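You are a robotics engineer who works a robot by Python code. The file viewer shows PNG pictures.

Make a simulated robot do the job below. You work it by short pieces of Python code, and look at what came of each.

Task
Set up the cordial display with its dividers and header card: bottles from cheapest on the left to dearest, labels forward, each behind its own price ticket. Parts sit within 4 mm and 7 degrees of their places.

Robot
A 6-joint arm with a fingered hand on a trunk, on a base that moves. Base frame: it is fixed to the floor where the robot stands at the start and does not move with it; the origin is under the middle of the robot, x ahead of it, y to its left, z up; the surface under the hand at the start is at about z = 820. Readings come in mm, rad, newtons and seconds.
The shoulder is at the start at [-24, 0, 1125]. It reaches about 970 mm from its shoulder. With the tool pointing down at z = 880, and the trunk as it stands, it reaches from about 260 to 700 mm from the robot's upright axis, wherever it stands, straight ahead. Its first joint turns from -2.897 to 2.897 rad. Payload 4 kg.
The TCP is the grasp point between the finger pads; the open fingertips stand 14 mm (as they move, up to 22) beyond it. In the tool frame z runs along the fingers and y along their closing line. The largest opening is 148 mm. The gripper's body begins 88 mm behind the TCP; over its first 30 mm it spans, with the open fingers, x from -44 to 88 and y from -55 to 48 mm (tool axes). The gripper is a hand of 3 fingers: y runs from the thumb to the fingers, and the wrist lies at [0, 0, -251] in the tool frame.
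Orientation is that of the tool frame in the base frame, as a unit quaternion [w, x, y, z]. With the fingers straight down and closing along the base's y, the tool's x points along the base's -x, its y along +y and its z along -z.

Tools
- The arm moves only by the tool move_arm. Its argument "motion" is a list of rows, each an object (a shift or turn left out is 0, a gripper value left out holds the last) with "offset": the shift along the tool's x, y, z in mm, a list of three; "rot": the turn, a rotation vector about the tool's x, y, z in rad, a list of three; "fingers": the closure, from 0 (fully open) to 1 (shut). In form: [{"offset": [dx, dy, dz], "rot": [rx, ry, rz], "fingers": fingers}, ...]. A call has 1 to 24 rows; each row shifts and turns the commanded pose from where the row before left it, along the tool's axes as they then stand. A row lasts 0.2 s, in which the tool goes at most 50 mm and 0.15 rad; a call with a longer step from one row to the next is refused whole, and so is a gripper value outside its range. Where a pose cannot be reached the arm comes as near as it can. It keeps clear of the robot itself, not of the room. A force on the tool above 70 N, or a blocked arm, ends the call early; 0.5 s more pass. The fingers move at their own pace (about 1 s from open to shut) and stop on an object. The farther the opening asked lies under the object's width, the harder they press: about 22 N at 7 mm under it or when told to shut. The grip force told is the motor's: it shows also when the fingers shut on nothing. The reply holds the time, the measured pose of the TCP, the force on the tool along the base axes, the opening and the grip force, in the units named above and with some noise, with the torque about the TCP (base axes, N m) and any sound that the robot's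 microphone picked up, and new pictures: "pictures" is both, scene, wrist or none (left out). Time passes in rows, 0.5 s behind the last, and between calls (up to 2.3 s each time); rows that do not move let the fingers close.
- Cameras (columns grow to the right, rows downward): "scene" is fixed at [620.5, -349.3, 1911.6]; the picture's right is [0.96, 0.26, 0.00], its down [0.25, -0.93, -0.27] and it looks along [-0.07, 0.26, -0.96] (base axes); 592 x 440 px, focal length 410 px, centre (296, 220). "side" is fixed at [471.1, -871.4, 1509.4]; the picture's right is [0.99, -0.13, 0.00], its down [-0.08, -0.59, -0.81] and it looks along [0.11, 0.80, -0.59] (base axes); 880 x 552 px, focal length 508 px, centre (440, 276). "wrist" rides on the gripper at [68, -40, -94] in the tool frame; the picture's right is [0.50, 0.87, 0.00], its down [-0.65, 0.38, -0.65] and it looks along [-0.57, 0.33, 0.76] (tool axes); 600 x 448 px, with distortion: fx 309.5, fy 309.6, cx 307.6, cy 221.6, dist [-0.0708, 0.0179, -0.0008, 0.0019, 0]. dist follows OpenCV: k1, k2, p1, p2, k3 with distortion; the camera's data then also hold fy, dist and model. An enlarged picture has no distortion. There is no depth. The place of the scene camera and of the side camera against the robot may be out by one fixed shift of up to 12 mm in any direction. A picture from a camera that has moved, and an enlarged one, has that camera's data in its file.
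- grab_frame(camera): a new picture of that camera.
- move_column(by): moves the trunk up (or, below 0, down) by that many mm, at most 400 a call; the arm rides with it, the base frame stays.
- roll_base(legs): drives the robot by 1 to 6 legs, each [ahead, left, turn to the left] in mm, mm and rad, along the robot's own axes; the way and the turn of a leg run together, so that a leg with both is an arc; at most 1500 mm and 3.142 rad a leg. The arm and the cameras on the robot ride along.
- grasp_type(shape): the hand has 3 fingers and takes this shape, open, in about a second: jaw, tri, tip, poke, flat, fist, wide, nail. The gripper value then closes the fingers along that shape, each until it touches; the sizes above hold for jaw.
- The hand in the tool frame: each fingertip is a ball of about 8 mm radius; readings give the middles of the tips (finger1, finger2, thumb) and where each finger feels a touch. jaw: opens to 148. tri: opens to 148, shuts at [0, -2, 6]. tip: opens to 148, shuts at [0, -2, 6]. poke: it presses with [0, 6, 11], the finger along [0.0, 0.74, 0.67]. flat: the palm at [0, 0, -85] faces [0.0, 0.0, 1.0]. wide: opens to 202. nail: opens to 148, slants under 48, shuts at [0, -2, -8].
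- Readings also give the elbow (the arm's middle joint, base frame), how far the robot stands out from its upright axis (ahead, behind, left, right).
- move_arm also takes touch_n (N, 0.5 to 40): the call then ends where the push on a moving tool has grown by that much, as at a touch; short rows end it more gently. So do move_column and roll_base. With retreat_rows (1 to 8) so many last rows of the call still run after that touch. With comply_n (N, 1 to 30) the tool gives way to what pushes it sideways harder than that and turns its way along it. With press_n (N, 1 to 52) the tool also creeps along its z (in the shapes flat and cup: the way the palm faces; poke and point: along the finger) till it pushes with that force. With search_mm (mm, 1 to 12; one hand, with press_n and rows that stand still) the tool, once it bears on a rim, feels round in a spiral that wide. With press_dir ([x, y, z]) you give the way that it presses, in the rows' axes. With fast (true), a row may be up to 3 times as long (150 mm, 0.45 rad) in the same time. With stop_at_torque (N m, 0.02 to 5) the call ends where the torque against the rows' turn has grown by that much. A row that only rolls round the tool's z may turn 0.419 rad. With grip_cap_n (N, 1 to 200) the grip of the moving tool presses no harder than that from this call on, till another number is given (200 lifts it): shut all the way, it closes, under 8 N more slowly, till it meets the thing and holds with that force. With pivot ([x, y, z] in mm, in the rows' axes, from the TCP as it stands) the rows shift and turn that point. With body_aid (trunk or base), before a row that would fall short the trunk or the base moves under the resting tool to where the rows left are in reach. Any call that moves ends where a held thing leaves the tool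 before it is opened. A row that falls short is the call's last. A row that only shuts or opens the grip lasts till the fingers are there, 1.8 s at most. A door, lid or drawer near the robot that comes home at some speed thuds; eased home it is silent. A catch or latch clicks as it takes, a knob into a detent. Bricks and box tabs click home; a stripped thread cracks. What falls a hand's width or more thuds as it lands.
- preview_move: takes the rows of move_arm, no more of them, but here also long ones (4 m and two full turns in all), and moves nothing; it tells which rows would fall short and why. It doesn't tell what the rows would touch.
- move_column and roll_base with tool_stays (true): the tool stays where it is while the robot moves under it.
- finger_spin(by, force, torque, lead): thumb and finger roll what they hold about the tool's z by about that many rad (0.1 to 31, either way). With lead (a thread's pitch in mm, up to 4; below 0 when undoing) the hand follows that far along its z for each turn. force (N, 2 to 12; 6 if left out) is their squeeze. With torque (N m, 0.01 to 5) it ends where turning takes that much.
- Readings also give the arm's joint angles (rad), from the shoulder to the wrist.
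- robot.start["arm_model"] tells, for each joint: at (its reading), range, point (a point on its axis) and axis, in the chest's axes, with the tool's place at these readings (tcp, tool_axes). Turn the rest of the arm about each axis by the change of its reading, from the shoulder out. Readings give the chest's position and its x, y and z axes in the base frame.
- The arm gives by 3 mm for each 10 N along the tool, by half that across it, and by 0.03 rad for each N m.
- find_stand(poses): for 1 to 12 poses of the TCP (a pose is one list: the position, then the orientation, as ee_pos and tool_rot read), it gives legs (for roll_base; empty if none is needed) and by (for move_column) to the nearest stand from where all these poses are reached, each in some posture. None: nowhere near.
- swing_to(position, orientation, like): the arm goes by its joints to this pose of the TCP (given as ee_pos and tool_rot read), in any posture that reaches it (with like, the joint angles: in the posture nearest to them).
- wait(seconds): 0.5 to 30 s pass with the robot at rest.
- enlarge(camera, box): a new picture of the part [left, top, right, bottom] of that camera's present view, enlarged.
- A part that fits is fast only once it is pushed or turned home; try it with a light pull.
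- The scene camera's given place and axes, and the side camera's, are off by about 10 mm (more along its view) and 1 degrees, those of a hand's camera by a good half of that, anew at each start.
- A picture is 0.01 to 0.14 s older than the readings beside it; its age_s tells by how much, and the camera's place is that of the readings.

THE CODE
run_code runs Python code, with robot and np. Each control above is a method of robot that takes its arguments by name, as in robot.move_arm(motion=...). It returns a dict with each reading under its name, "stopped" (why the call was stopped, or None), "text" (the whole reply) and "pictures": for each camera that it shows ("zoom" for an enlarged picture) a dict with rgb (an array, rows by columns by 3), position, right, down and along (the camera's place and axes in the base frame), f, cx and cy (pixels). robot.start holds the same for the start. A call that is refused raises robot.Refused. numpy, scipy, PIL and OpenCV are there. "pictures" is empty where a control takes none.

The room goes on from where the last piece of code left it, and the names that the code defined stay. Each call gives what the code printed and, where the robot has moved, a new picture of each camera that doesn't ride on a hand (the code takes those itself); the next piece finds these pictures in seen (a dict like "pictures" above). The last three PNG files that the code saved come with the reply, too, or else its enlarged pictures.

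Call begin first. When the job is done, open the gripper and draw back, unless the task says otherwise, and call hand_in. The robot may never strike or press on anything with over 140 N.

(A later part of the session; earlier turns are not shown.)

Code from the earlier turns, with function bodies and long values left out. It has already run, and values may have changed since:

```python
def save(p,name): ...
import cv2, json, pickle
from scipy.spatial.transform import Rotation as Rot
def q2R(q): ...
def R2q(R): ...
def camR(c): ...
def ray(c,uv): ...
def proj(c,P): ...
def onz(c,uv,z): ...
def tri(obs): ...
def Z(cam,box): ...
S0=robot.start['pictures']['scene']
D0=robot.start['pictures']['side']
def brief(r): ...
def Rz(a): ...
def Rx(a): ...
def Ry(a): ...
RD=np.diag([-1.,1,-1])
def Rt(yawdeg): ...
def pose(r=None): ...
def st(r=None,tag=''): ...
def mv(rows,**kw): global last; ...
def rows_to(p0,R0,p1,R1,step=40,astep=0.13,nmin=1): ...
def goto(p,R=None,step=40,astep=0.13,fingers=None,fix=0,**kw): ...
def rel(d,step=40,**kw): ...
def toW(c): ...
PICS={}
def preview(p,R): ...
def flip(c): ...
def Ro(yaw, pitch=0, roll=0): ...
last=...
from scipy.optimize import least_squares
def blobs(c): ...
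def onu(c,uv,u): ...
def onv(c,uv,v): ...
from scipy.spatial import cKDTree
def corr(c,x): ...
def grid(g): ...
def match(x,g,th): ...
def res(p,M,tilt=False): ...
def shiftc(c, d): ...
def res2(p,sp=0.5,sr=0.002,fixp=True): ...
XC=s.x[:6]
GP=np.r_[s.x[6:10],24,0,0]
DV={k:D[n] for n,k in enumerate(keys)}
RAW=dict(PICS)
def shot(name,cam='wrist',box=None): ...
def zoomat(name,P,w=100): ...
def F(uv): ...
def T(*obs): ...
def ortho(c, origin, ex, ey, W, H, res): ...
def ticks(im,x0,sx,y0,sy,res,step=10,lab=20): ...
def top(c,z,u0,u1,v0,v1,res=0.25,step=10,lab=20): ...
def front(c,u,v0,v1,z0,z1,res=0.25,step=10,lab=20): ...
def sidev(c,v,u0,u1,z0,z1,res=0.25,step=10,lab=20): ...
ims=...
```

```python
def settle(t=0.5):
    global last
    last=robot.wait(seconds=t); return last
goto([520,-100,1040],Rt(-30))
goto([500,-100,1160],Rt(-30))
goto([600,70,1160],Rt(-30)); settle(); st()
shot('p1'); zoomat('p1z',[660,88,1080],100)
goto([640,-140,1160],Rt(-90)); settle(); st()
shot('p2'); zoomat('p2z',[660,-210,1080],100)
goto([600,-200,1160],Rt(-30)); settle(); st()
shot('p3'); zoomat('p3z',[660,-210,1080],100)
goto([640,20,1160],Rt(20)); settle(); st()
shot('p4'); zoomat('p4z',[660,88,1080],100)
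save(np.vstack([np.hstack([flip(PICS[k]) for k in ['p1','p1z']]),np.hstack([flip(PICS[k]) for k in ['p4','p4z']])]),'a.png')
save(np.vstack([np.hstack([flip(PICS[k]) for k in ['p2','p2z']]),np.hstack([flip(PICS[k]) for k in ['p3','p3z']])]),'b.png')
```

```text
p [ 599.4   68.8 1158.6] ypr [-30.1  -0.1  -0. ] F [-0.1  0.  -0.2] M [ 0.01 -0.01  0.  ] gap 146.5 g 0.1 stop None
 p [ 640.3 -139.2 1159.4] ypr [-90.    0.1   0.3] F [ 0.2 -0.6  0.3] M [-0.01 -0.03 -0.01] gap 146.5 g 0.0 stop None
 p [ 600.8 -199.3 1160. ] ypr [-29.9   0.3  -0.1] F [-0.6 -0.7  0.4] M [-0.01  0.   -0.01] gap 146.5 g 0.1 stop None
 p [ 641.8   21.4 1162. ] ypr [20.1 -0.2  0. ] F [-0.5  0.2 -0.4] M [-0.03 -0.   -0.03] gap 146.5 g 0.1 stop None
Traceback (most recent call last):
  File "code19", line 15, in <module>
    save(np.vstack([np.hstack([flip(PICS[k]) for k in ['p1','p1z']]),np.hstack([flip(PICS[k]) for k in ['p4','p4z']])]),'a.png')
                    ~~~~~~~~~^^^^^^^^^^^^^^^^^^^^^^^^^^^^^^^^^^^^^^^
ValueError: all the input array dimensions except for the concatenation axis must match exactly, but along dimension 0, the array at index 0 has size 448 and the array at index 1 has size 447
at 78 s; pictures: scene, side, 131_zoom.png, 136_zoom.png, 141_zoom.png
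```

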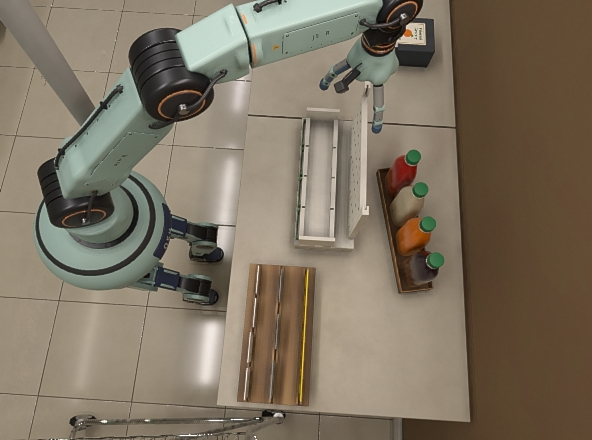

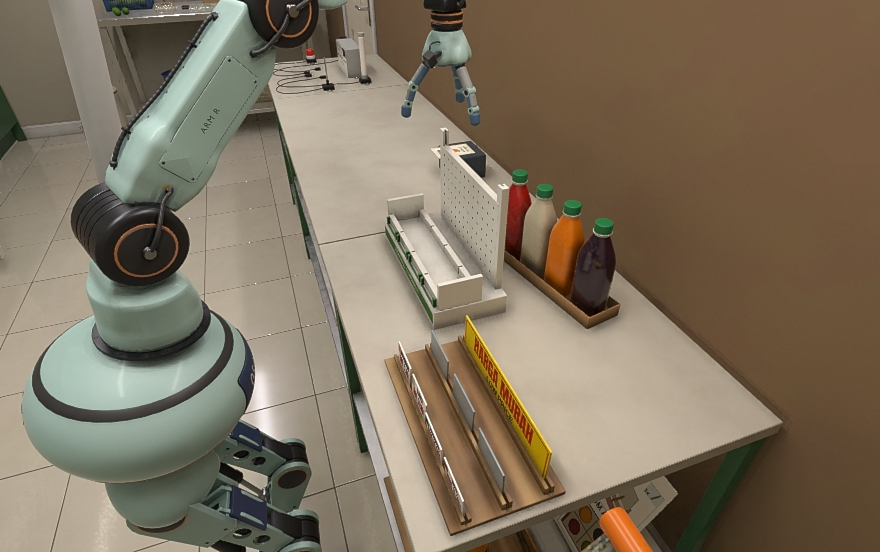

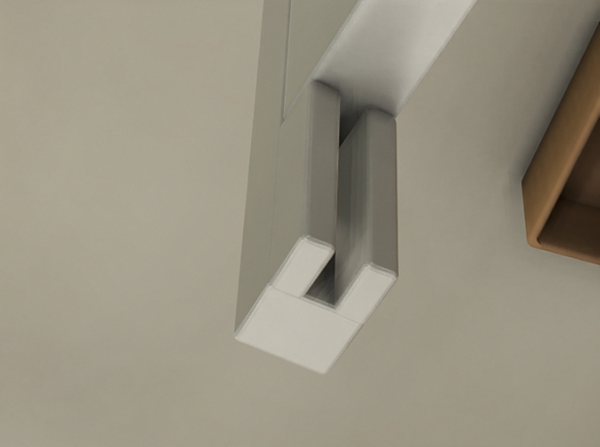

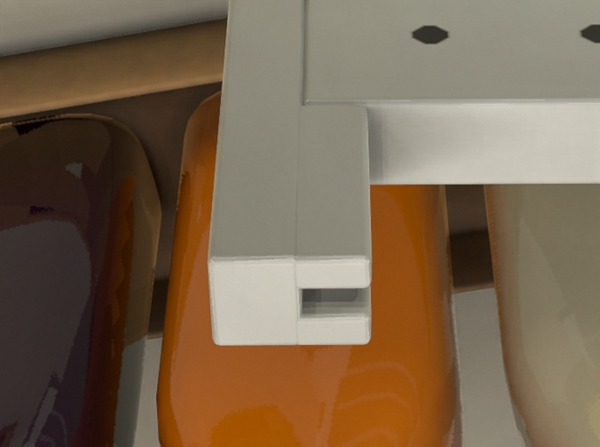

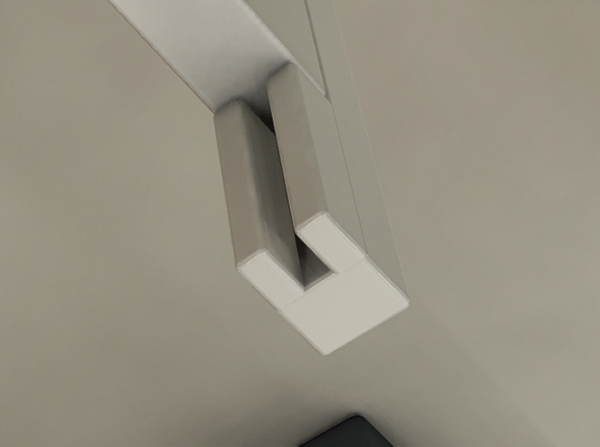

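```python
def T0(*obs): 
    P,e=tri([(PICS[k],uv) for k,uv in obs]); return np.round(P,1),e
def mosaic(rowsl):
    out=[]
    for r_ in rowsl:
        h=max(i.shape[0] for i in r_)
        out.append(np.hstack([np.pad(i,((0,h-i.shape[0]),(0,0),(0,0))) for i in r_]))
    w=max(i.shape[1] for i in out)
    return np.vstack([np.pad(i,((0,0),(0,w-i.shape[1]),(0,0))) for i in out])
print('R outer front',T0(('p2z',(234,336)),('p3z',(209,258))))
print('R outer back',T0(('p2z',(325,375)),('p3z',(215,345))))
print('R slot end front',T0(('p2z',(303,296)),('p3z',(299,288))))
print('R slot end back',T0(('p2z',(335,308)),('p3z',(301,317))))
print('R inner back',T0(('p2z',(398,277)),('p3z',(370,344))))
print('R board top',T0(('p2z',(396,118)),('p3z',(369,184))))
zt=T0(('p2z',(303,296)),('p3z',(299,288)))[0][2]
save(mosaic([[top(PICS[k],zt,645,680,-230,-190,0.08,1,5) for k in ['p2z','p3z']],[top(PICS[k],zt,645,680,70,110,0.08,1,5) for k in ['p1z','p4z']]]),'a.png')
save(mosaic([[flip(PICS[k]) for k in ['p1','p4']],[flip(PICS[k]) for k in ['p2','p3']]]),'b.png')
```

```text
R outer front (array([ 656.6, -221.2, 1091.9]), [0.45, 0.45])
R outer back (array([ 669.6, -221. , 1092.6]), [0.44, 0.44])
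R slot end front (array([ 660.8, -210.5, 1092.4]), [0.47, 0.47])
R slot end back (array([ 665.2, -210.3, 1092.4]), [0.43, 0.43])
R inner back (array([ 669.4, -201.9, 1092.6]), [0.45, 0.45])
R board top (array([ 669.1, -201.5, 1059.6]), [0.7, 0.7])
at 78 s; pictures: a.png, b.png
```

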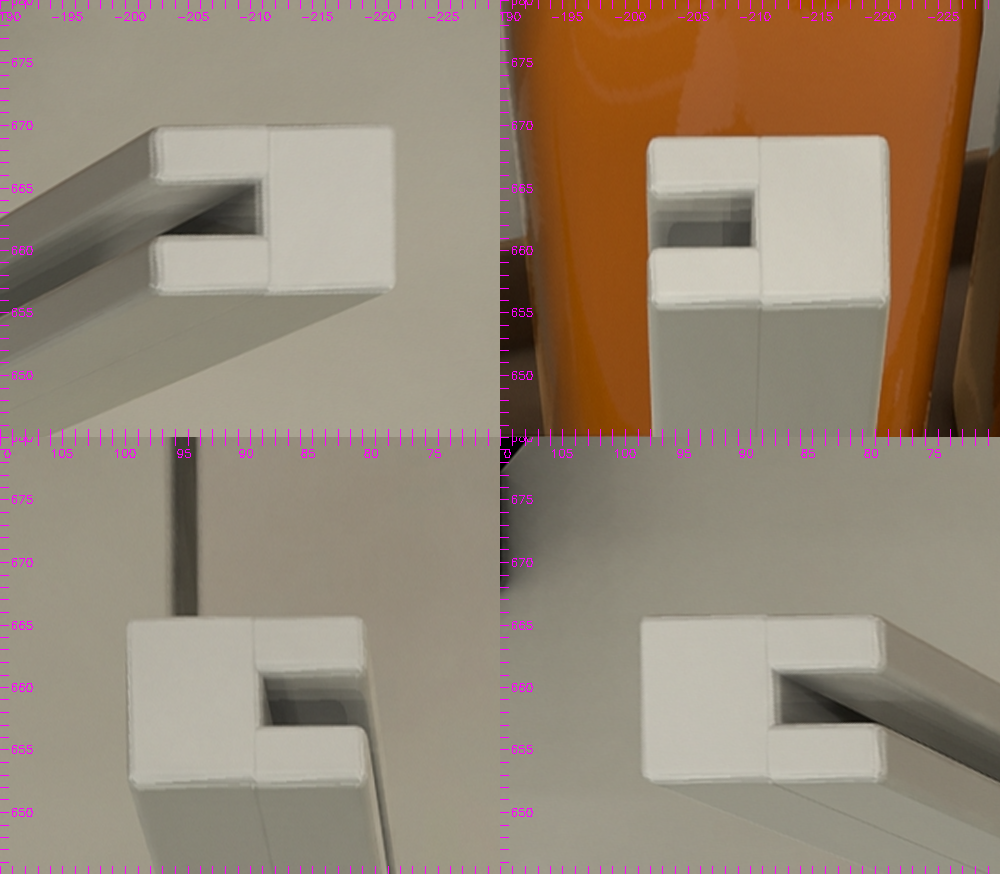

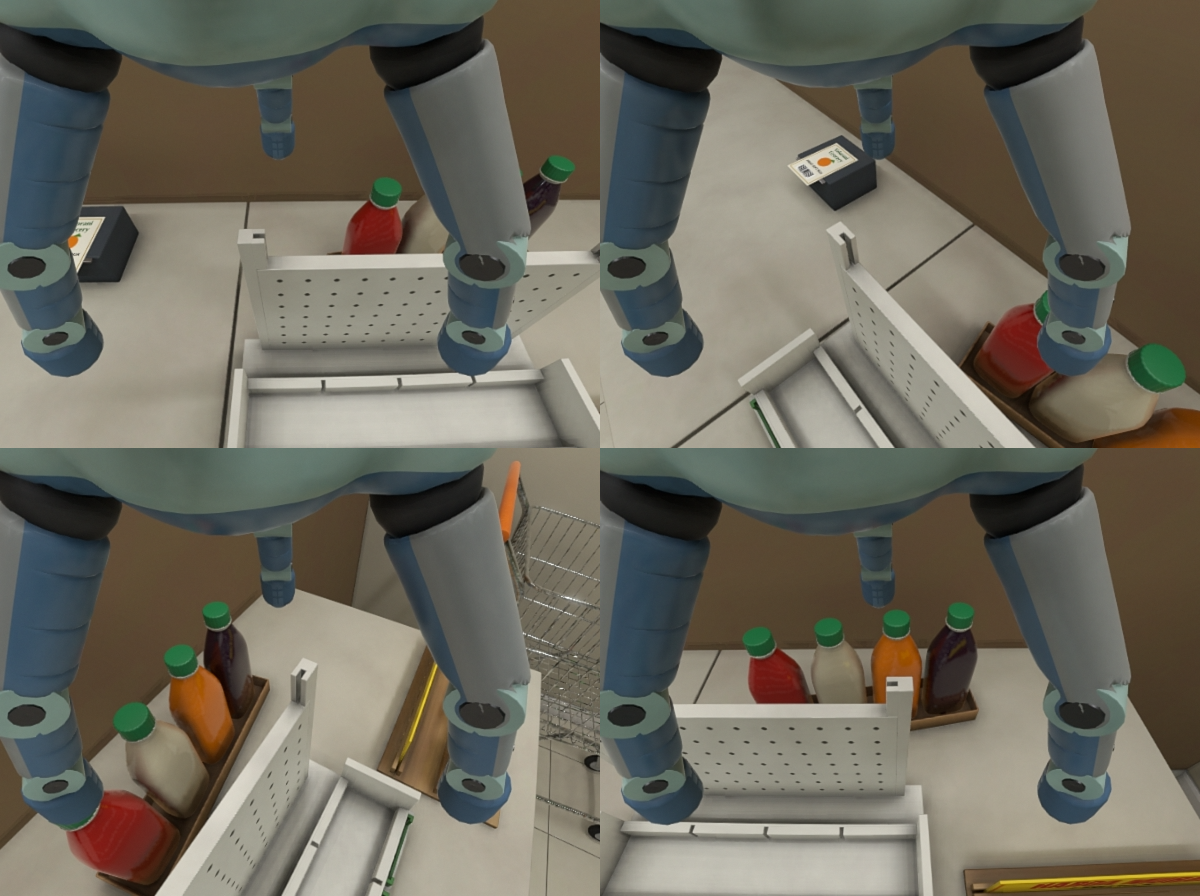

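```python
goto([500,-100,1160],Rt(-30))
goto([430,-330,1050],Rt(-30))
goto([400,-390,945],Rt(-30)); settle(); st()
shot('q1'); shot('q1z',box=[160,90,480,329])
goto([400,-545,945],Rt(-30)); settle(); st()
shot('q2'); shot('q2z',box=[160,90,480,329])
goto([440,-470,945],Rt(-90)); settle(); st()
shot('q3'); shot('q3z',box=[160,50,480,289])
goto([440,-320,945],Rt(-90)); settle(); st()
shot('q4'); shot('q4z',box=[160,50,480,289])
save(mosaic([[flip(PICS[k]) for k in ['q1z','q2z']],[flip(PICS[k]) for k in ['q4z','q3z']]]),'a.png')
```

```text
p [ 401.1 -389.5  946.8] ypr [-29.5   0.3  -0. ] F [0.2 0.2 0.4] M [-0.01  0.   -0.01] gap 146.5 g 0.1 stop None
 p [ 401.5 -544.9  945.7] ypr [-30.    0.1  -0.1] F [-0.3  0.3  0.1] M [ 0.02  0.01 -0.03] gap 146.5 g 0.0 stop None
 p [ 436.9 -469.2  944.4] ypr [-90.   -0.2  -0.1] F [-1.  -0.6 -0.6] M [-0.02 -0.01 -0.04] gap 146.5 g 0.0 stop None
 p [ 441.5 -321.1  943. ] ypr [-90.1  -0.1   0.1] F [-0.1  0.4  1.2] M [ 0.01 -0.03  0.01] gap 146.5 g 0.0 stop None
at 90 s; pictures: scene, side, a.png
```

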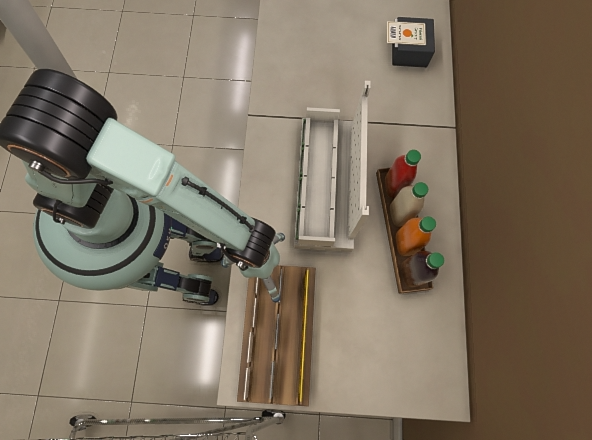

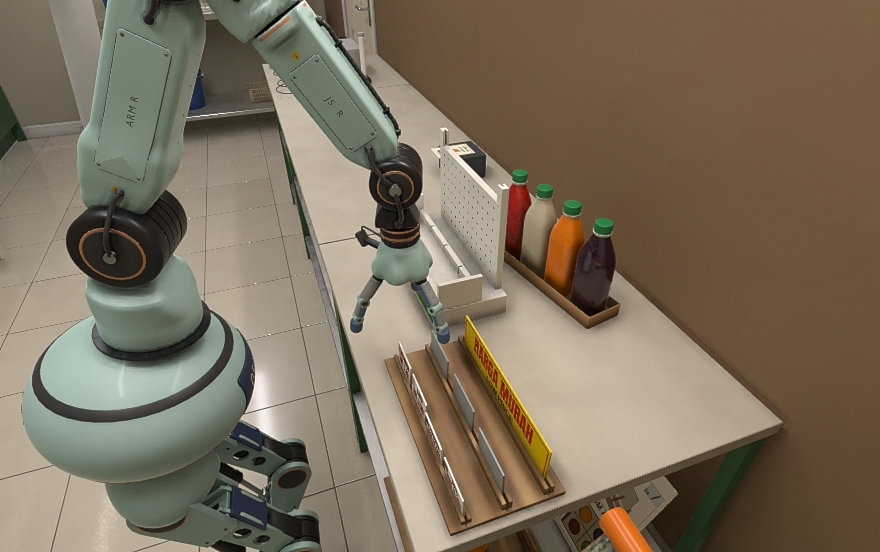

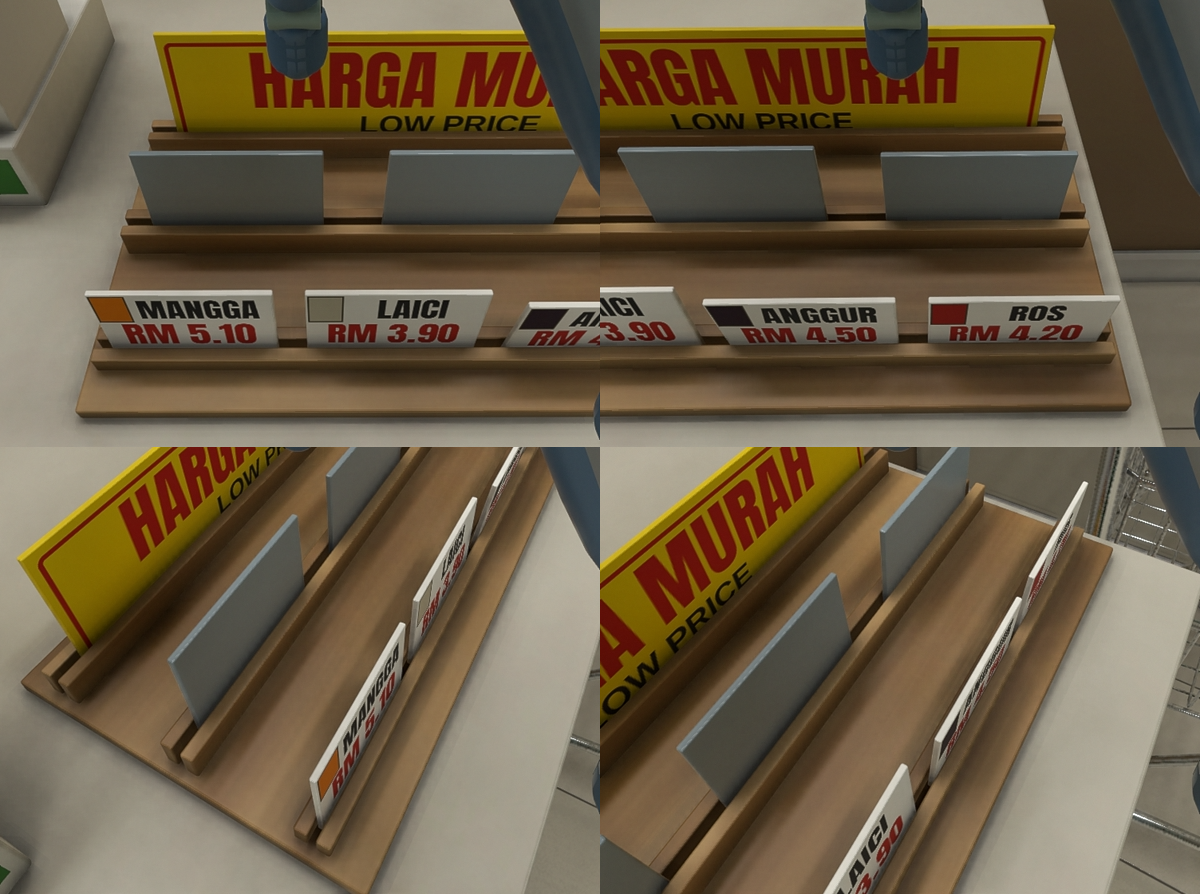

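```python
def F(uv,k=None): return (599-uv[0],446-uv[1])
def M2(x,y): return (x%600,y%447)
def TM(*obs):
    P,e=tri([(PICS[k],(599-uv[0]%600,PICS[k]['rgb'].shape[0]-1-uv[1]%447)) for k,uv in obs]); return np.round(P,1),e
print('t1 L',TM(('q1z',(85,292)),('q4z',(313,780))))
print('t1 R',TM(('q1z',(272,292)),('q4z',(402,624))))
print('t2 L',TM(('q1z',(305,292)),('q4z',(415,597))))
print('t2 R',TM(('q1z',(492,292)),('q4z',(474,498)),('q2z',(673,289)),('q3z',(905,766))))
print('t3 L',TM(('q1z',(528,304)),('q2z',(703,301)),('q3z',(936,741))))
print('t3 R',TM(('q2z',(896,299)),('q3z',(1018,598))))
print('t4 L',TM(('q2z',(929,299)),('q3z',(1031,576))))
print('t4 R',TM(('q2z',(1120,298)),('q3z',(1085,482))))
print('d1 L',TM(('q1z',(130,153)),('q4z',(170,661))))
print('d1 R',TM(('q1z',(323,152)),('q4z',(295,515))))
print('d2 L',TM(('q1z',(390,151)),('q4z',(328,474)),('q2z',(618,149)),('q3z',(679,750))))
print('d2 R',TM(('q2z',(813,148)),('q3z',(834,573))))
print('d3 L',TM(('q2z',(881,154)),('q3z',(882,531))))
print('h L',TM(('q1z',(154,34)),('q4z',(20,558))))
print('rail1 front L top',TM(('q1z',(90,361)),('q4z',(328,846))))
print('plate FL',TM(('q1z',(76,413)),('q4z',(370,893))))
print('rail2 front L top',TM(('q1z',(122,236)),('q4z',(194,765))))
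print('rail2 front L bottom',TM(('q1z',(130,252)),('q4z',(198,775))))
save(mosaic([[top(PICS[k],872,415,445,-640,-300,0.2,5,10)] for k in ['q1z','q2z','q4z','q3z']]+[[top(PICS[k],886,478,508,-640,-300,0.2,5,10)] for k in ['q1z','q2z','q4z','q3z']]),'a.png')
```

```text
t1 L (array([ 431.2, -310.1,  873.7]), [0.67, 0.67])
t1 R (array([ 432. , -378.7,  872.5]), [0.64, 0.64])
t2 L (array([ 431.9, -391.3,  874.3]), [1.45, 1.45])
t2 R (array([ 432.3, -460.7,  871.9]), [0.93, 1.3, 0.56, 0.45])
t3 L (array([ 427.4, -472.9,  871. ]), [0.66, 0.21, 0.69])
t3 R (array([ 427.7, -543. ,  871.2]), [0.22, 0.22])
t4 L (array([ 427.1, -555. ,  872.6]), [0.51, 0.51])
t4 R (array([ 427.6, -624. ,  872.3]), [0.63, 0.63])
d1 L (array([ 490.1, -316.7,  887.2]), [0.61, 0.61])
d1 R (array([ 490.7, -397.3,  887.2]), [0.62, 0.62])
d2 L (array([ 490.8, -426. ,  887.2]), [1.01, 1.57, 0.76, 0.62])
d2 R (array([ 491. , -507.3,  886.4]), [0.29, 0.29])
d3 L (array([ 487.2, -535.8,  886.4]), [0.28, 0.28])
h L (array([ 554.1, -317.4,  902.8]), [0.8, 0.8])
rail1 front L top (array([ 421.7, -303.7,  837.8]), [1.55, 1.55])
plate FL (array([ 403.4, -300. ,  829. ]), [0.98, 0.98])
rail2 front L top (array([ 480. , -303.1,  842.2]), [0.04, 0.04])
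rail2 front L bottom (array([ 480.9, -303.4,  828.9]), [0.65, 0.65])
at 90 s; pictures: a.png
```

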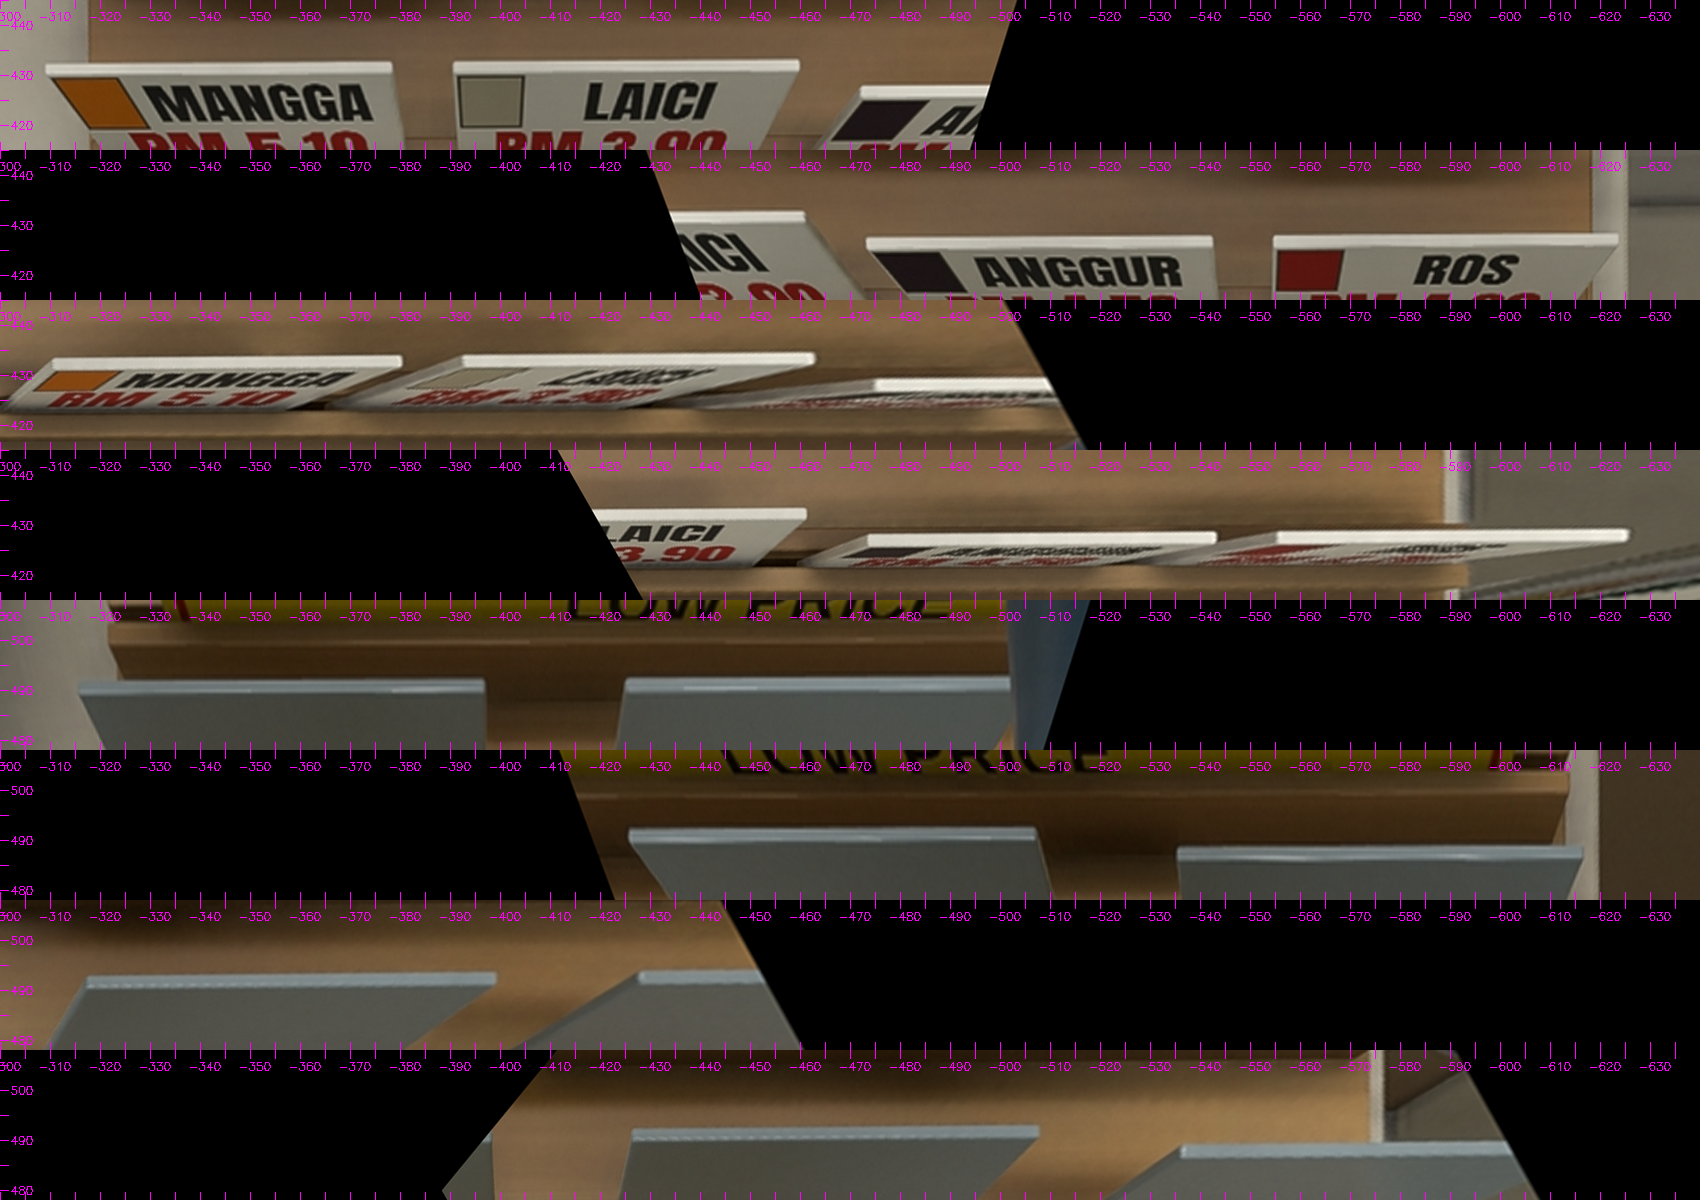

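```python
YAW0=0.4
RT=Rt(-90+YAW0)
goto([432.5,-438,930],RT,fingers=0.75,fix=1); st()
goto([432.5,-438,890],RT,step=20,fix=1); st()
goto([432.5,-438,868.5],RT,step=8,touch_n=3); st()
goto([432.5,-438,868.5],RT,step=8,touch_n=3); st(); print(last['fingertips'])
c=shot('g1'); c2=shot('g1z',box=[200,100,440,280])
save(mosaic([[flip(c),flip(c2)]]),'a.png')
S0w=toW(S0); D0w=toW(D0)
def sidezoom(P,w=150,cam='side'):
    c=D0w if cam=='side' else S0w
    x,y=proj(c,np.array(P,float))[0]; h=w*(552/880 if cam=='side' else 440/592)
    return shot('_s',cam,[x-w/2,y-h/2,x+w/2,y+h/2])
save(sidezoom([430,-438,895]),'b.png')
```

```text
p [ 433.2 -436.9  931. ] ypr [-89.4  -0.2  -0. ] F [0.4 0.4 0.6] M [-0.05 -0.02  0.  ] gap 48.3 g 2.0 stop None
 p [ 431.9 -438.3  890.9] ypr [-89.9  -0.3   0.1] F [ 0.5 -0.1 -0.1] M [ 0.05 -0.    0.01] gap 37.1 g 0.0 stop None
 p [ 432.9 -436.8  868.1] ypr [-89.2   0.4   0.3] F [ 0.   0.1 -1. ] M [-0.02  0.01  0.06] gap 37.1 g 0.0 stop None
 p [ 431.5 -438.3  868.8] ypr [-89.9  -0.3  -0.2] F [-0.4 -0.6  0.1] M [0.03 0.03 0.  ] gap 37.1 g 0.1 stop None
[[22.4, 12.5, 6.1], [-23.2, 12.5, 6.4], [0.6, -26.6, 6.1]]
at 95 s; pictures: scene, side, a.png, b.png
```

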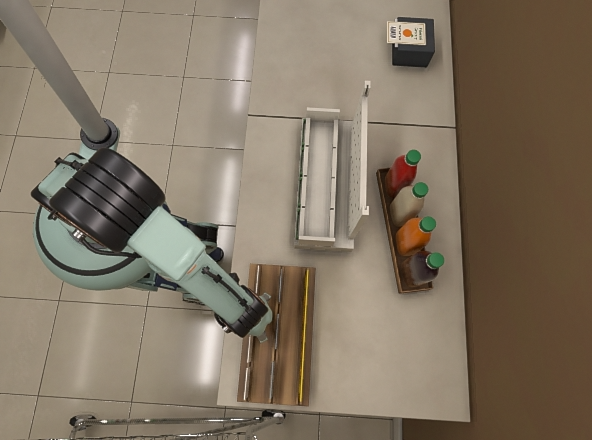

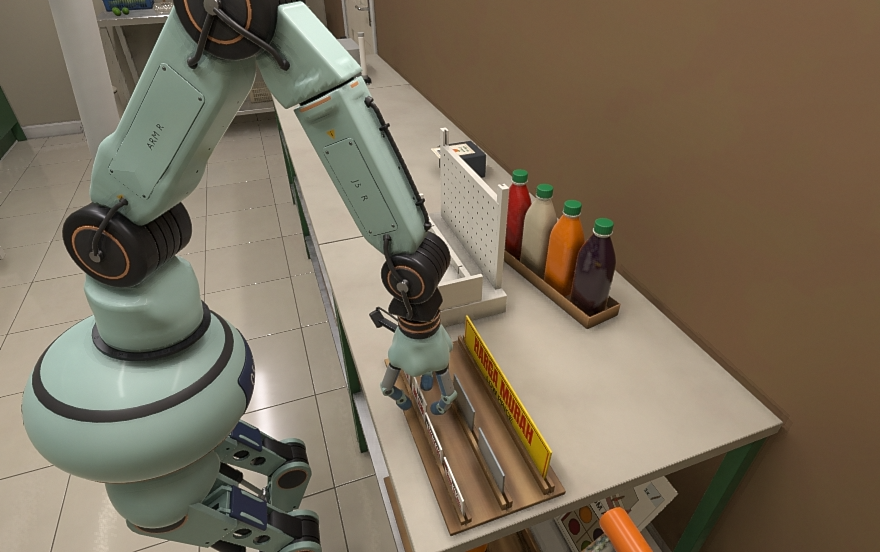

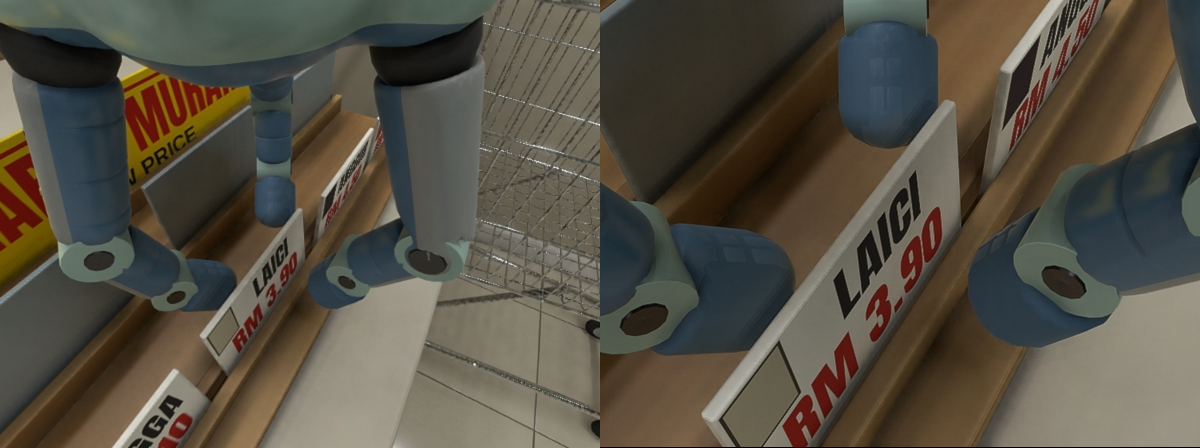

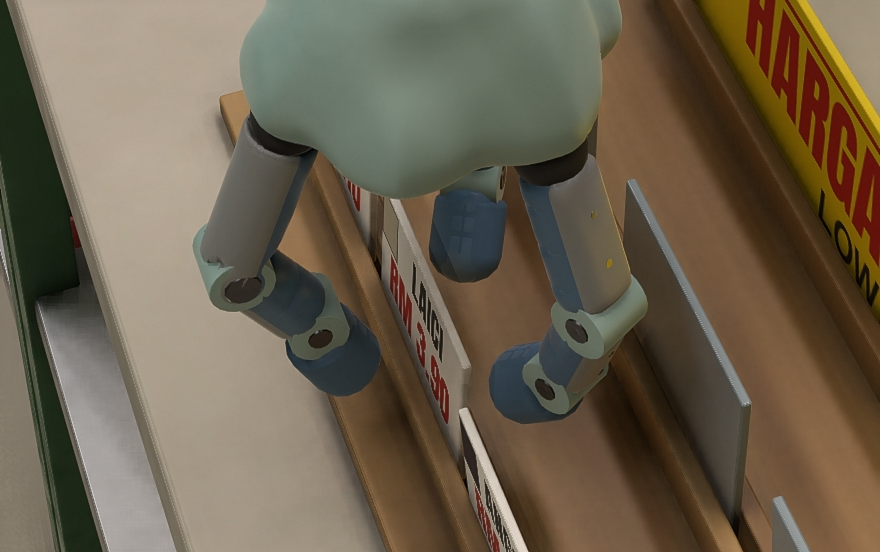

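```python
def edge_meas():
    c=shot('_e',box=[200,100,440,280]); return c
ref=edge_meas(); 
def gray(c): return cv2.cvtColor(c['rgb'],cv2.COLOR_RGB2GRAY).astype(np.float32)
def track(ref,c,box):
    x0,y0,x1,y1=box
    t=gray(ref)[y0:y1,x0:x1]; m=cv2.matchTemplate(gray(c),t,cv2.TM_CCOEFF_NORMED)
    j,i=np.unravel_index(m.argmax(),m.shape)
    dx=(m[j,i-1]-m[j,i+1])/(2*(m[j,i-1]-2*m[j,i]+m[j,i+1])); dy=(m[j-1,i]-m[j+1,i])/(2*(m[j-1,i]-2*m[j,i]+m[j+1,i]))
    return np.array([i+dx-x0,j+dy-y0])
box=(270,130,370,270)
uv0=np.array([320,200.]); P0=onu(ref,uv0,431)
print(P0,ref['f'])
for d in [[0,0,0],[0,0,0],[0,0,0],[0,.5,0],[0,.5,0],[0,.5,0],[0,-.5,0],[0,-.5,0],[0,-.5,0],[.5,0,0],[-.5,0,0],[-.5,0,0],[.5,0,0]]:
    rel(d); c=edge_meas(); p,R=pose()
    print(d,np.round(p,1),np.round(Rot.from_matrix(R@RD.T).as_euler('zyx',degrees=True),2),'img',np.round(track(ref,c,box),1),'pred',np.round(proj(c,P0)[0]-uv0,1))
```

```text
[ 431.    -433.382  861.897] 754.6
[0, 0, 0] [ 431.5 -438.3  868.7] [-89.86  -0.31  -0.2 ] img [0.2 0.4] pred [0.6 0.3]
[0, 0, 0] [ 431.4 -438.3  868.6] [-89.86  -0.31  -0.2 ] img [0.5 1.2] pred [0.6 1. ]
[0, 0, 0] [ 431.4 -438.3  868.6] [-89.86  -0.31  -0.2 ] img [0.5 1.2] pred [0.6 1. ]
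[0, 0.5, 0] [ 431.4 -438.3  868.6] [-89.86  -0.31  -0.2 ] img [0.4 1.2] pred [0.2 0.7]
[0, 0.5, 0] [ 431.2 -436.7  868.9] [-89.86  -0.31  -0.2 ] img [-2.3  5.1] pred [2.5 8.2]
[0, 0.5, 0] [ 431.2 -436.8  868.9] [-89.86  -0.31  -0.2 ] img [-2.3  4.9] pred [2.5 8.2]
[0, -0.5, 0] [ 431.2 -436.8  868.9] [-89.86  -0.31  -0.2 ] img [-2.2  4.9] pred [2.9 7.9]
[0, -0.5, 0] [ 431.4 -438.6  868.6] [-89.86  -0.31  -0.2 ] img [0.6 0.3] pred [2.8 5. ]
[0, -0.5, 0] [ 431.4 -438.6  868.6] [-89.86  -0.31  -0.2 ] img [0.5 1. ] pred [2.4 5.4]
[0.5, 0, 0] [ 431.4 -438.6  868.6] [-89.86  -0.31  -0.2 ] img [0.4 1.1] pred [2.4 5.3]
[-0.5, 0, 0] [ 431.4 -438.6  868.6] [-89.86  -0.31  -0.2 ] img [0.3 0.9] pred [2.4 5.3]
[-0.5, 0, 0] [ 430.1 -438.2  868.8] [-89.86  -0.31  -0.2 ] img [ 9.9 -2.5] pred [11.1  3.7]
[0.5, 0, 0] [ 432.8 -440.3  869.4] [-89.86  -0.31  -0.2 ] img [ 4.8 -3.3] pred [3.2 1.7]
at 100 s; pictures: scene, side, 194_zoom.png, 196_zoom.png, 198_zoom.png
```

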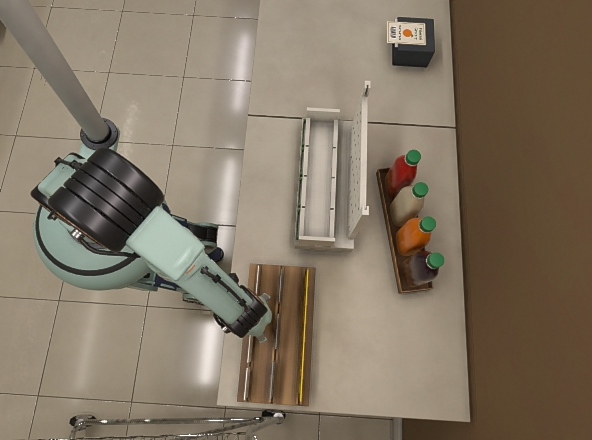

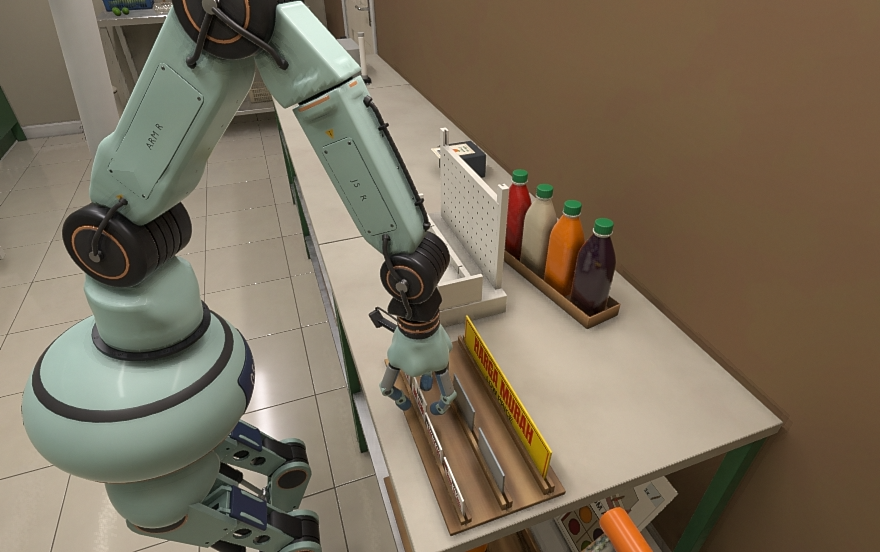

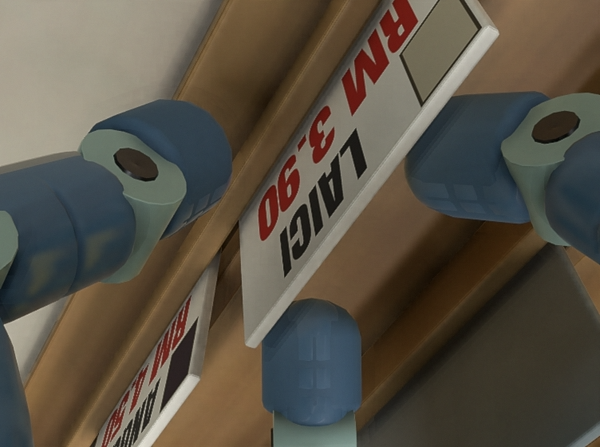

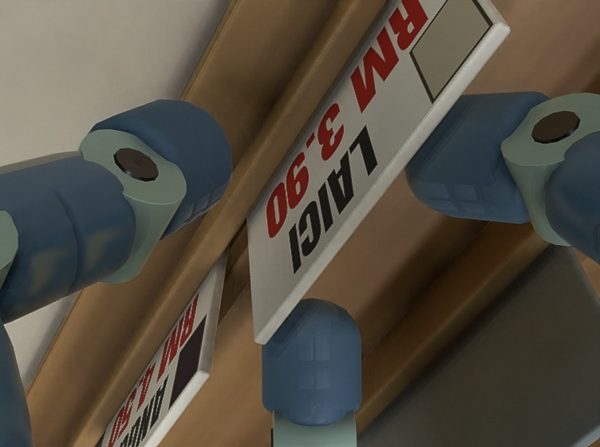

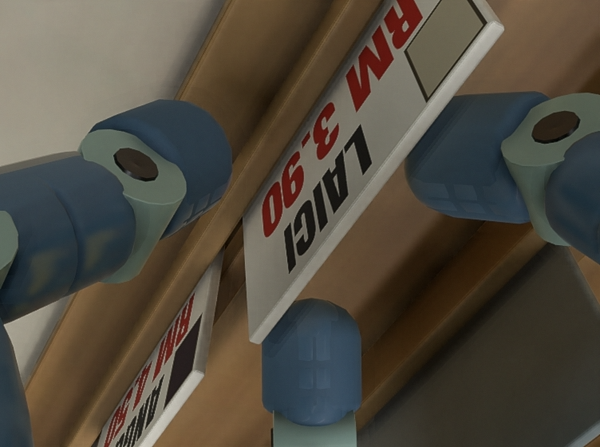

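```python
goto([432,-438,930],RT,step=20)
goto([450,-330,1000],RT)
goto([510,-20,1000],RT,fingers=0.0)
settle()
G=grid(GP)
def truepose(c=None):
    c=c or shot('_p'); b=blobs(c)
    P=np.array([onu(c,x,GP[0]) for x in b]); d,i=cKDTree(G).query(P); ok=d<5
    f=lambda d:(proj(shiftc(c,d),G[i[ok]])-b[ok]).ravel()
    s=least_squares(f,np.zeros(6),loss='soft_l1',f_scale=0.3)
    p,R=c['tool']
    return p+s.x[:3], Rot.from_rotvec(s.x[3:]).as_matrix()@R, ok.sum()
def ypr(R): return np.round(Rot.from_matrix(R@RD.T).as_euler('zyx',degrees=True),2)
cmd=np.zeros(3)
p0=None
for d in [[0,0,0],[0,0,0],[0,.5,0],[0,.5,0],[0,.5,0],[0,.5,0],[0,-.5,0],[0,-.5,0],[0,-.5,0],[0,-.5,0],[.5,0,0],[.5,0,0],[.5,0,0],[-.5,0,0],[-.5,0,0],[-.5,0,0],[0,0,5],[0,0,-5],[0,0,5],[0.4,0,-5],[0,0,5],[0.4,0,-5],[0,0,5],[0,0.4,-5],[0,0,-2],[0,0,-2],[0,0,-2]]:
    rel(d); cmd+=d; p,R,n=truepose()
    if p0 is None: p0=p; m0=pose()[0]
    print(cmd,'true',np.round(p-p0-cmd,2),ypr(R),'meas',np.round(pose()[0]-p0-cmd,2),last['joint angles'],n)
```

```text
[0. 0. 0.] true [0. 0. 0.] [-89.5    0.06   0.44] meas [-1.21 -0.73 -0.13] [-0.468, 0.332, 0.0, 1.838, -0.073, 0.857, 0.496] 39
[0. 0. 0.] true [-0.04 -0.14  0.05] [-89.49   0.07   0.44] meas [-1.23 -0.83 -0.13] [-0.468, 0.332, 0.0, 1.838, -0.073, 0.857, 0.496] 39
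[0.  0.5 0. ] true [-0.89 -0.34  2.47] [-89.51   0.06   0.34] meas [-0.86 -0.08  2.77] [-0.471, 0.33, 0.0, 1.836, -0.073, 0.86, 0.497] 40
[0. 1. 0.] true [-1.14  0.16  0.95] [-89.41   0.05   0.39] meas [-1.15 -1.43  1.67] [-0.471, 0.33, 0.0, 1.834, -0.073, 0.862, 0.497] 38
[0.  1.5 0. ] true [-1.61  1.1   3.21] [-89.41   0.13   0.41] meas [-0.53  1.41  3.07] [-0.473, 0.33, 0.0, 1.833, -0.073, 0.864, 0.499] 40
[0. 2. 0.] true [-1.63  0.61  3.13] [-89.41   0.12   0.4 ] meas [-0.55  0.81  3.07] [-0.473, 0.33, 0.0, 1.833, -0.073, 0.864, 0.499] 40
[0.  1.5 0. ] true [-1.6   1.05  3.17] [-89.41   0.14   0.42] meas [-0.55  1.31  2.97] [-0.473, 0.33, 0.0, 1.833, -0.073, 0.864, 0.499] 38
[0. 1. 0.] true [0.43 0.62 3.58] [-89.41   0.12   0.34] meas [-0.31 -0.39  2.97] [-0.469, 0.33, 0.0, 1.834, -0.073, 0.864, 0.497] 39
[0.  0.5 0. ] true [0.5  1.04 3.67] [-89.4    0.12   0.39] meas [-0.28  0.21  3.07] [-0.471, 0.33, 0.0, 1.834, -0.073, 0.864, 0.497] 35
[0. 0. 0.] true [-1.41  0.69  1.47] [-89.52   0.04   0.35] meas [-1.34 -0.39  1.97] [-0.468, 0.328, 0.0, 1.836, -0.073, 0.862, 0.494] 40
[0.5 0.  0. ] true [1.43 0.32 2.56] [-89.36   0.07   0.49] meas [ 2.01 -0.1   3.17] [-0.468, 0.33, 0.0, 1.833, -0.073, 0.864, 0.494] 38
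[1. 0. 0.] true [0.95 0.36 2.55] [-89.35   0.07   0.48] meas [ 1.41 -0.08  3.17] [-0.468, 0.33, 0.0, 1.833, -0.073, 0.864, 0.494] 40
[1.5 0.  0. ] true [0.34 0.31 2.67] [-89.51   0.03   0.42] meas [ 1.22 -0.04  2.47] [-0.466, 0.332, 0.0, 1.829, -0.073, 0.866, 0.492] 32
[1. 0. 0.] true [0.84 0.26 2.58] [-89.51   0.03   0.41] meas [ 1.63 -0.02  2.47] [-0.466, 0.332, 0.0, 1.829, -0.073, 0.866, 0.492] 35
[0.5 0.  0. ] true [-0.99  0.4   3.65] [-89.35   0.     0.42] meas [-1.18 -0.64  3.57] [-0.468, 0.328, 0.0, 1.833, -0.073, 0.866, 0.494] 37
[0. 0. 0.] true [-0.21  0.46  3.6 ] [-89.36   0.01   0.42] meas [-0.46 -0.58  3.47] [-0.468, 0.328, 0.0, 1.833, -0.073, 0.866, 0.494] 38
[0. 0. 5.] true [ 1.21 -0.36  4.7 ] [-89.5    0.09   0.41] meas [ 1.49 -1.    4.17] [-0.469, 0.321, 0.0, 1.829, -0.073, 0.876, 0.494] 35
[0. 0. 0.] true [1.76 1.41 4.72] [-89.52   0.23   0.31] meas [1.24 0.18 4.07] [-0.468, 0.328, 0.0, 1.833, -0.073, 0.867, 0.494] 33
[0. 0. 5.] true [ 0.45 -0.47  3.3 ] [-89.4   -0.01   0.28] meas [ 0.06 -1.    3.27] [-0.468, 0.321, 0.0, 1.827, -0.072, 0.878, 0.494] 37
[0.4 0.  0. ] true [1.04 0.82 2.22] [-89.58   0.22   0.35] meas [1.05 0.23 2.47] [-0.466, 0.332, 0.0, 1.829, -0.073, 0.867, 0.492] 36
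[0.4 0.  5. ] true [ 0.79 -0.96  3.6 ] [-89.49   0.13   0.4 ] meas [ 0.12 -0.79  3.87] [-0.468, 0.321, 0.0, 1.826, -0.072, 0.88, 0.492] 40
[0.8 0.  0. ] true [0.86 0.51 3.54] [-89.52   0.02   0.26] meas [0.56 0.25 3.47] [-0.468, 0.33, 0.0, 1.831, -0.073, 0.866, 0.494] 34
[0.8 0.  5. ] true [1.3  1.9  2.44] [-89.42  -0.01   0.42] meas [1.09 0.34 2.67] [-0.468, 0.325, 0.0, 1.824, -0.072, 0.876, 0.492] 40
[0.8 0.4 0. ] true [2.35 0.34 4.56] [-89.43   0.15   0.36] meas [2.34 0.08 4.57] [-0.468, 0.332, 0.0, 1.827, -0.073, 0.867, 0.492] 38
[ 0.8  0.4 -2. ] true [0.42 0.04 3.85] [-89.36   0.11   0.35] meas [ 0.68 -0.99  3.87] [-0.466, 0.335, 0.0, 1.831, -0.073, 0.862, 0.492] 34
[ 0.8  0.4 -4. ] true [-1.13 -0.38  2.18] [-89.42   0.05   0.43] meas [-0.17 -0.19  2.57] [-0.468, 0.339, 0.0, 1.831, -0.073, 0.857, 0.496] 36
[ 0.8  0.4 -6. ] true [ 0.9  -1.67  3.91] [-89.33   0.08   0.41] meas [ 1.74 -2.24  3.67] [-0.466, 0.34, 0.0, 1.834, -0.073, 0.852, 0.492] 39
at 117 s; pictures: scene, side
```

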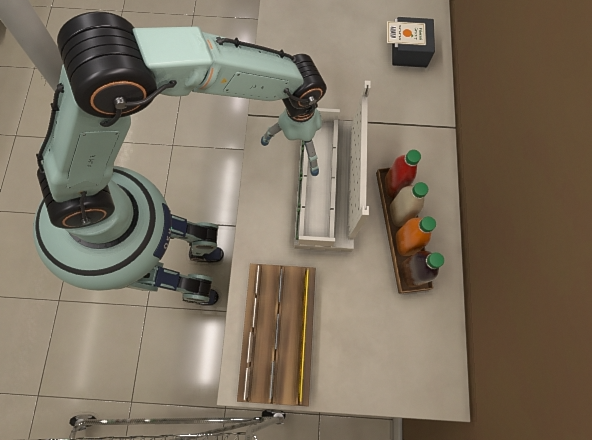

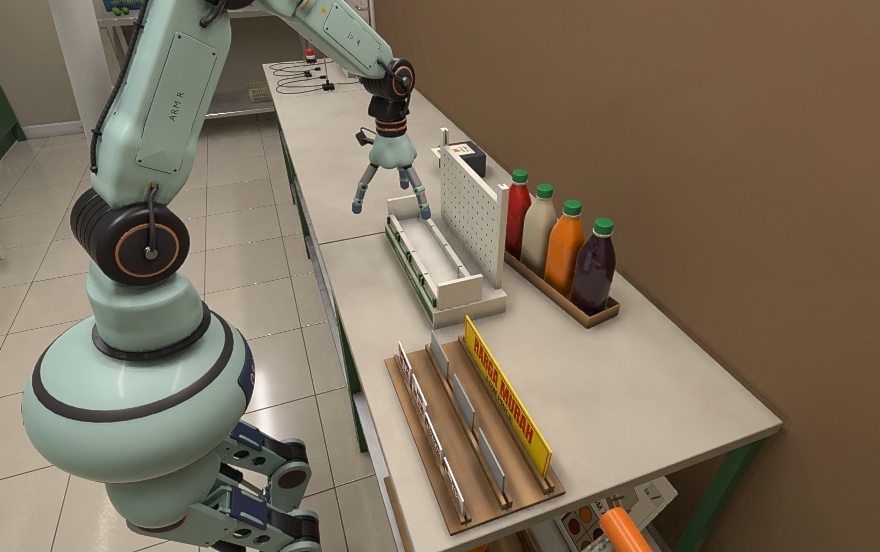

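```python
goto([510,-20,1040],RT); settle()
def tp():
    a=[truepose() for i in range(2)]
    return np.mean([x[0] for x in a],0),a[0][1]
p0,R=tp(); print('start',p0)
for i in range(5):
    mv([{}],press_n=2); p,R=tp(); print('press',np.round(p-p0,2),ypr(R),np.round(pose()[0]-p,2),last['stopped']); p0=p
    if p[2]<985: break
print(last['text'])
goto([510,-20,1020],RT); settle(); p0,R=tp()
for by in [-3,-3,-3,3,3,3]:
    try:
        last=robot.move_column(by=by)
    except Exception as e: print(e); break
    p,R=tp(); print('col',by,np.round(p-p0,2),ypr(R),np.round(pose()[0]-p,2),last['stopped']); p0=p
for i in range(6):
    rel([0,0,-3],step=1,touch_n=3); p,R=tp(); print('touch',np.round(p-p0,2),ypr(R),np.round(pose()[0]-p,2),last['stopped']); p0=p
```

```text
start [ 510.175  -18.758 1040.289]
press [-1.9   0.85 -2.3 ] [-89.77  -0.06   0.08] [ 1.41 -1.17  0.51] None
press [ 0.05 -0.14  0.01] [-89.77  -0.06   0.09] [ 1.34 -1.13  0.5 ] None
press [ 1.76 -2.43 -0.16] [-89.84  -0.    -0.04] [ 0.1   0.37 -0.05] None
press [-2.76  1.86 -0.7 ] [-89.86  -0.03  -0.02] [ 0.57 -0.79  0.56] None
press [-0.03 -0.01  0.05] [-89.86  -0.03  -0.02] [ 0.6  -0.78  0.61] None
clock: 120.4
ee_pos: [500.5, 88.4, 1037.8]
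tool_rot: [0.001, 0.626, 0.78, -0.001]
force: [-0.3, 0.5, -0.1]
moment: [-0.01, 0.0, 0.0]
finger_gap: 147.7
grasp_force: 0.0
shape: jaw
fingertips: [[71.6, 41.0, 5.4], [-70.5, 41.4, 5.7], [-0.8, -81.7, 5.9]]
joint angles: [-0.478, 0.274, 0.0, 1.798, -0.075, 0.953, 0.508]
elbow: [275.9, -110.8, 1456.1]
joints allow a turn about the tool's z of: [2.443, -3.491]
trunk travel left (down, up): [-275.0, 42.0]
robot x, y, heading: [145.4, -199.7, 0.206]
stands out: [466.0, 278.0, 360.0, 260.0]
chest position: [93.3, -212.6, 1129.3]
chest axes: [[0.9701, 0.2034, -0.1322], [-0.2052, 0.9787, 0.0], [0.1294, 0.0271, 0.9912]]
col -3 [ 0.47  0.44 -4.68] [-89.87  -0.1    0.03] [ 0.85 -1.34 -0.12] None
col -3 [ 1.31  1.35 -1.46] [-89.86  -0.11   0.04] [-0.18 -0.9  -0.86] None
col -3 [-1.39 -3.   -4.7 ] [-89.87   0.01   0.06] [ 0.63 -0.13  0.35] None
col 3 [-0.14 -2.29  5.13] [-89.94  -0.02   0.1 ] [ 1.12  0.45 -0.38] None
col 3 [-0.33  3.    0.55] [-89.84   0.01  -0.03] [ 0.52 -0.71  0.67] None
col 3 [-0.73 -1.46  2.84] [-89.79  -0.01  -0.02] [1.25 0.24 0.23] None
touch [ 2.35 -0.19 -1.82] [-89.78  -0.12   0.06] [0.07 1.6  0.15] None
touch [ 0.8   0.86 -3.23] [-89.75  -0.17  -0.03] [-0.71 -0.59  0.87] None
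touch [-1.34  0.44 -1.7 ] [-89.75  -0.07   0.06] [-0.35  0.1   0.07] None
touch [ 0.51  0.63 -4.26] [-89.8   -0.     0.05] [-0.4  -1.24  0.33] None
touch [ 0.63  0.9  -2.28] [-89.83  -0.05   0.08] [-0.86 -1.36 -0.39] None
touch [-0.89 -0.48 -4.1 ] [-89.83   0.02   0.01] [ 0.19 -0.6   0.91] None
at 132 s; pictures: scene, side
```

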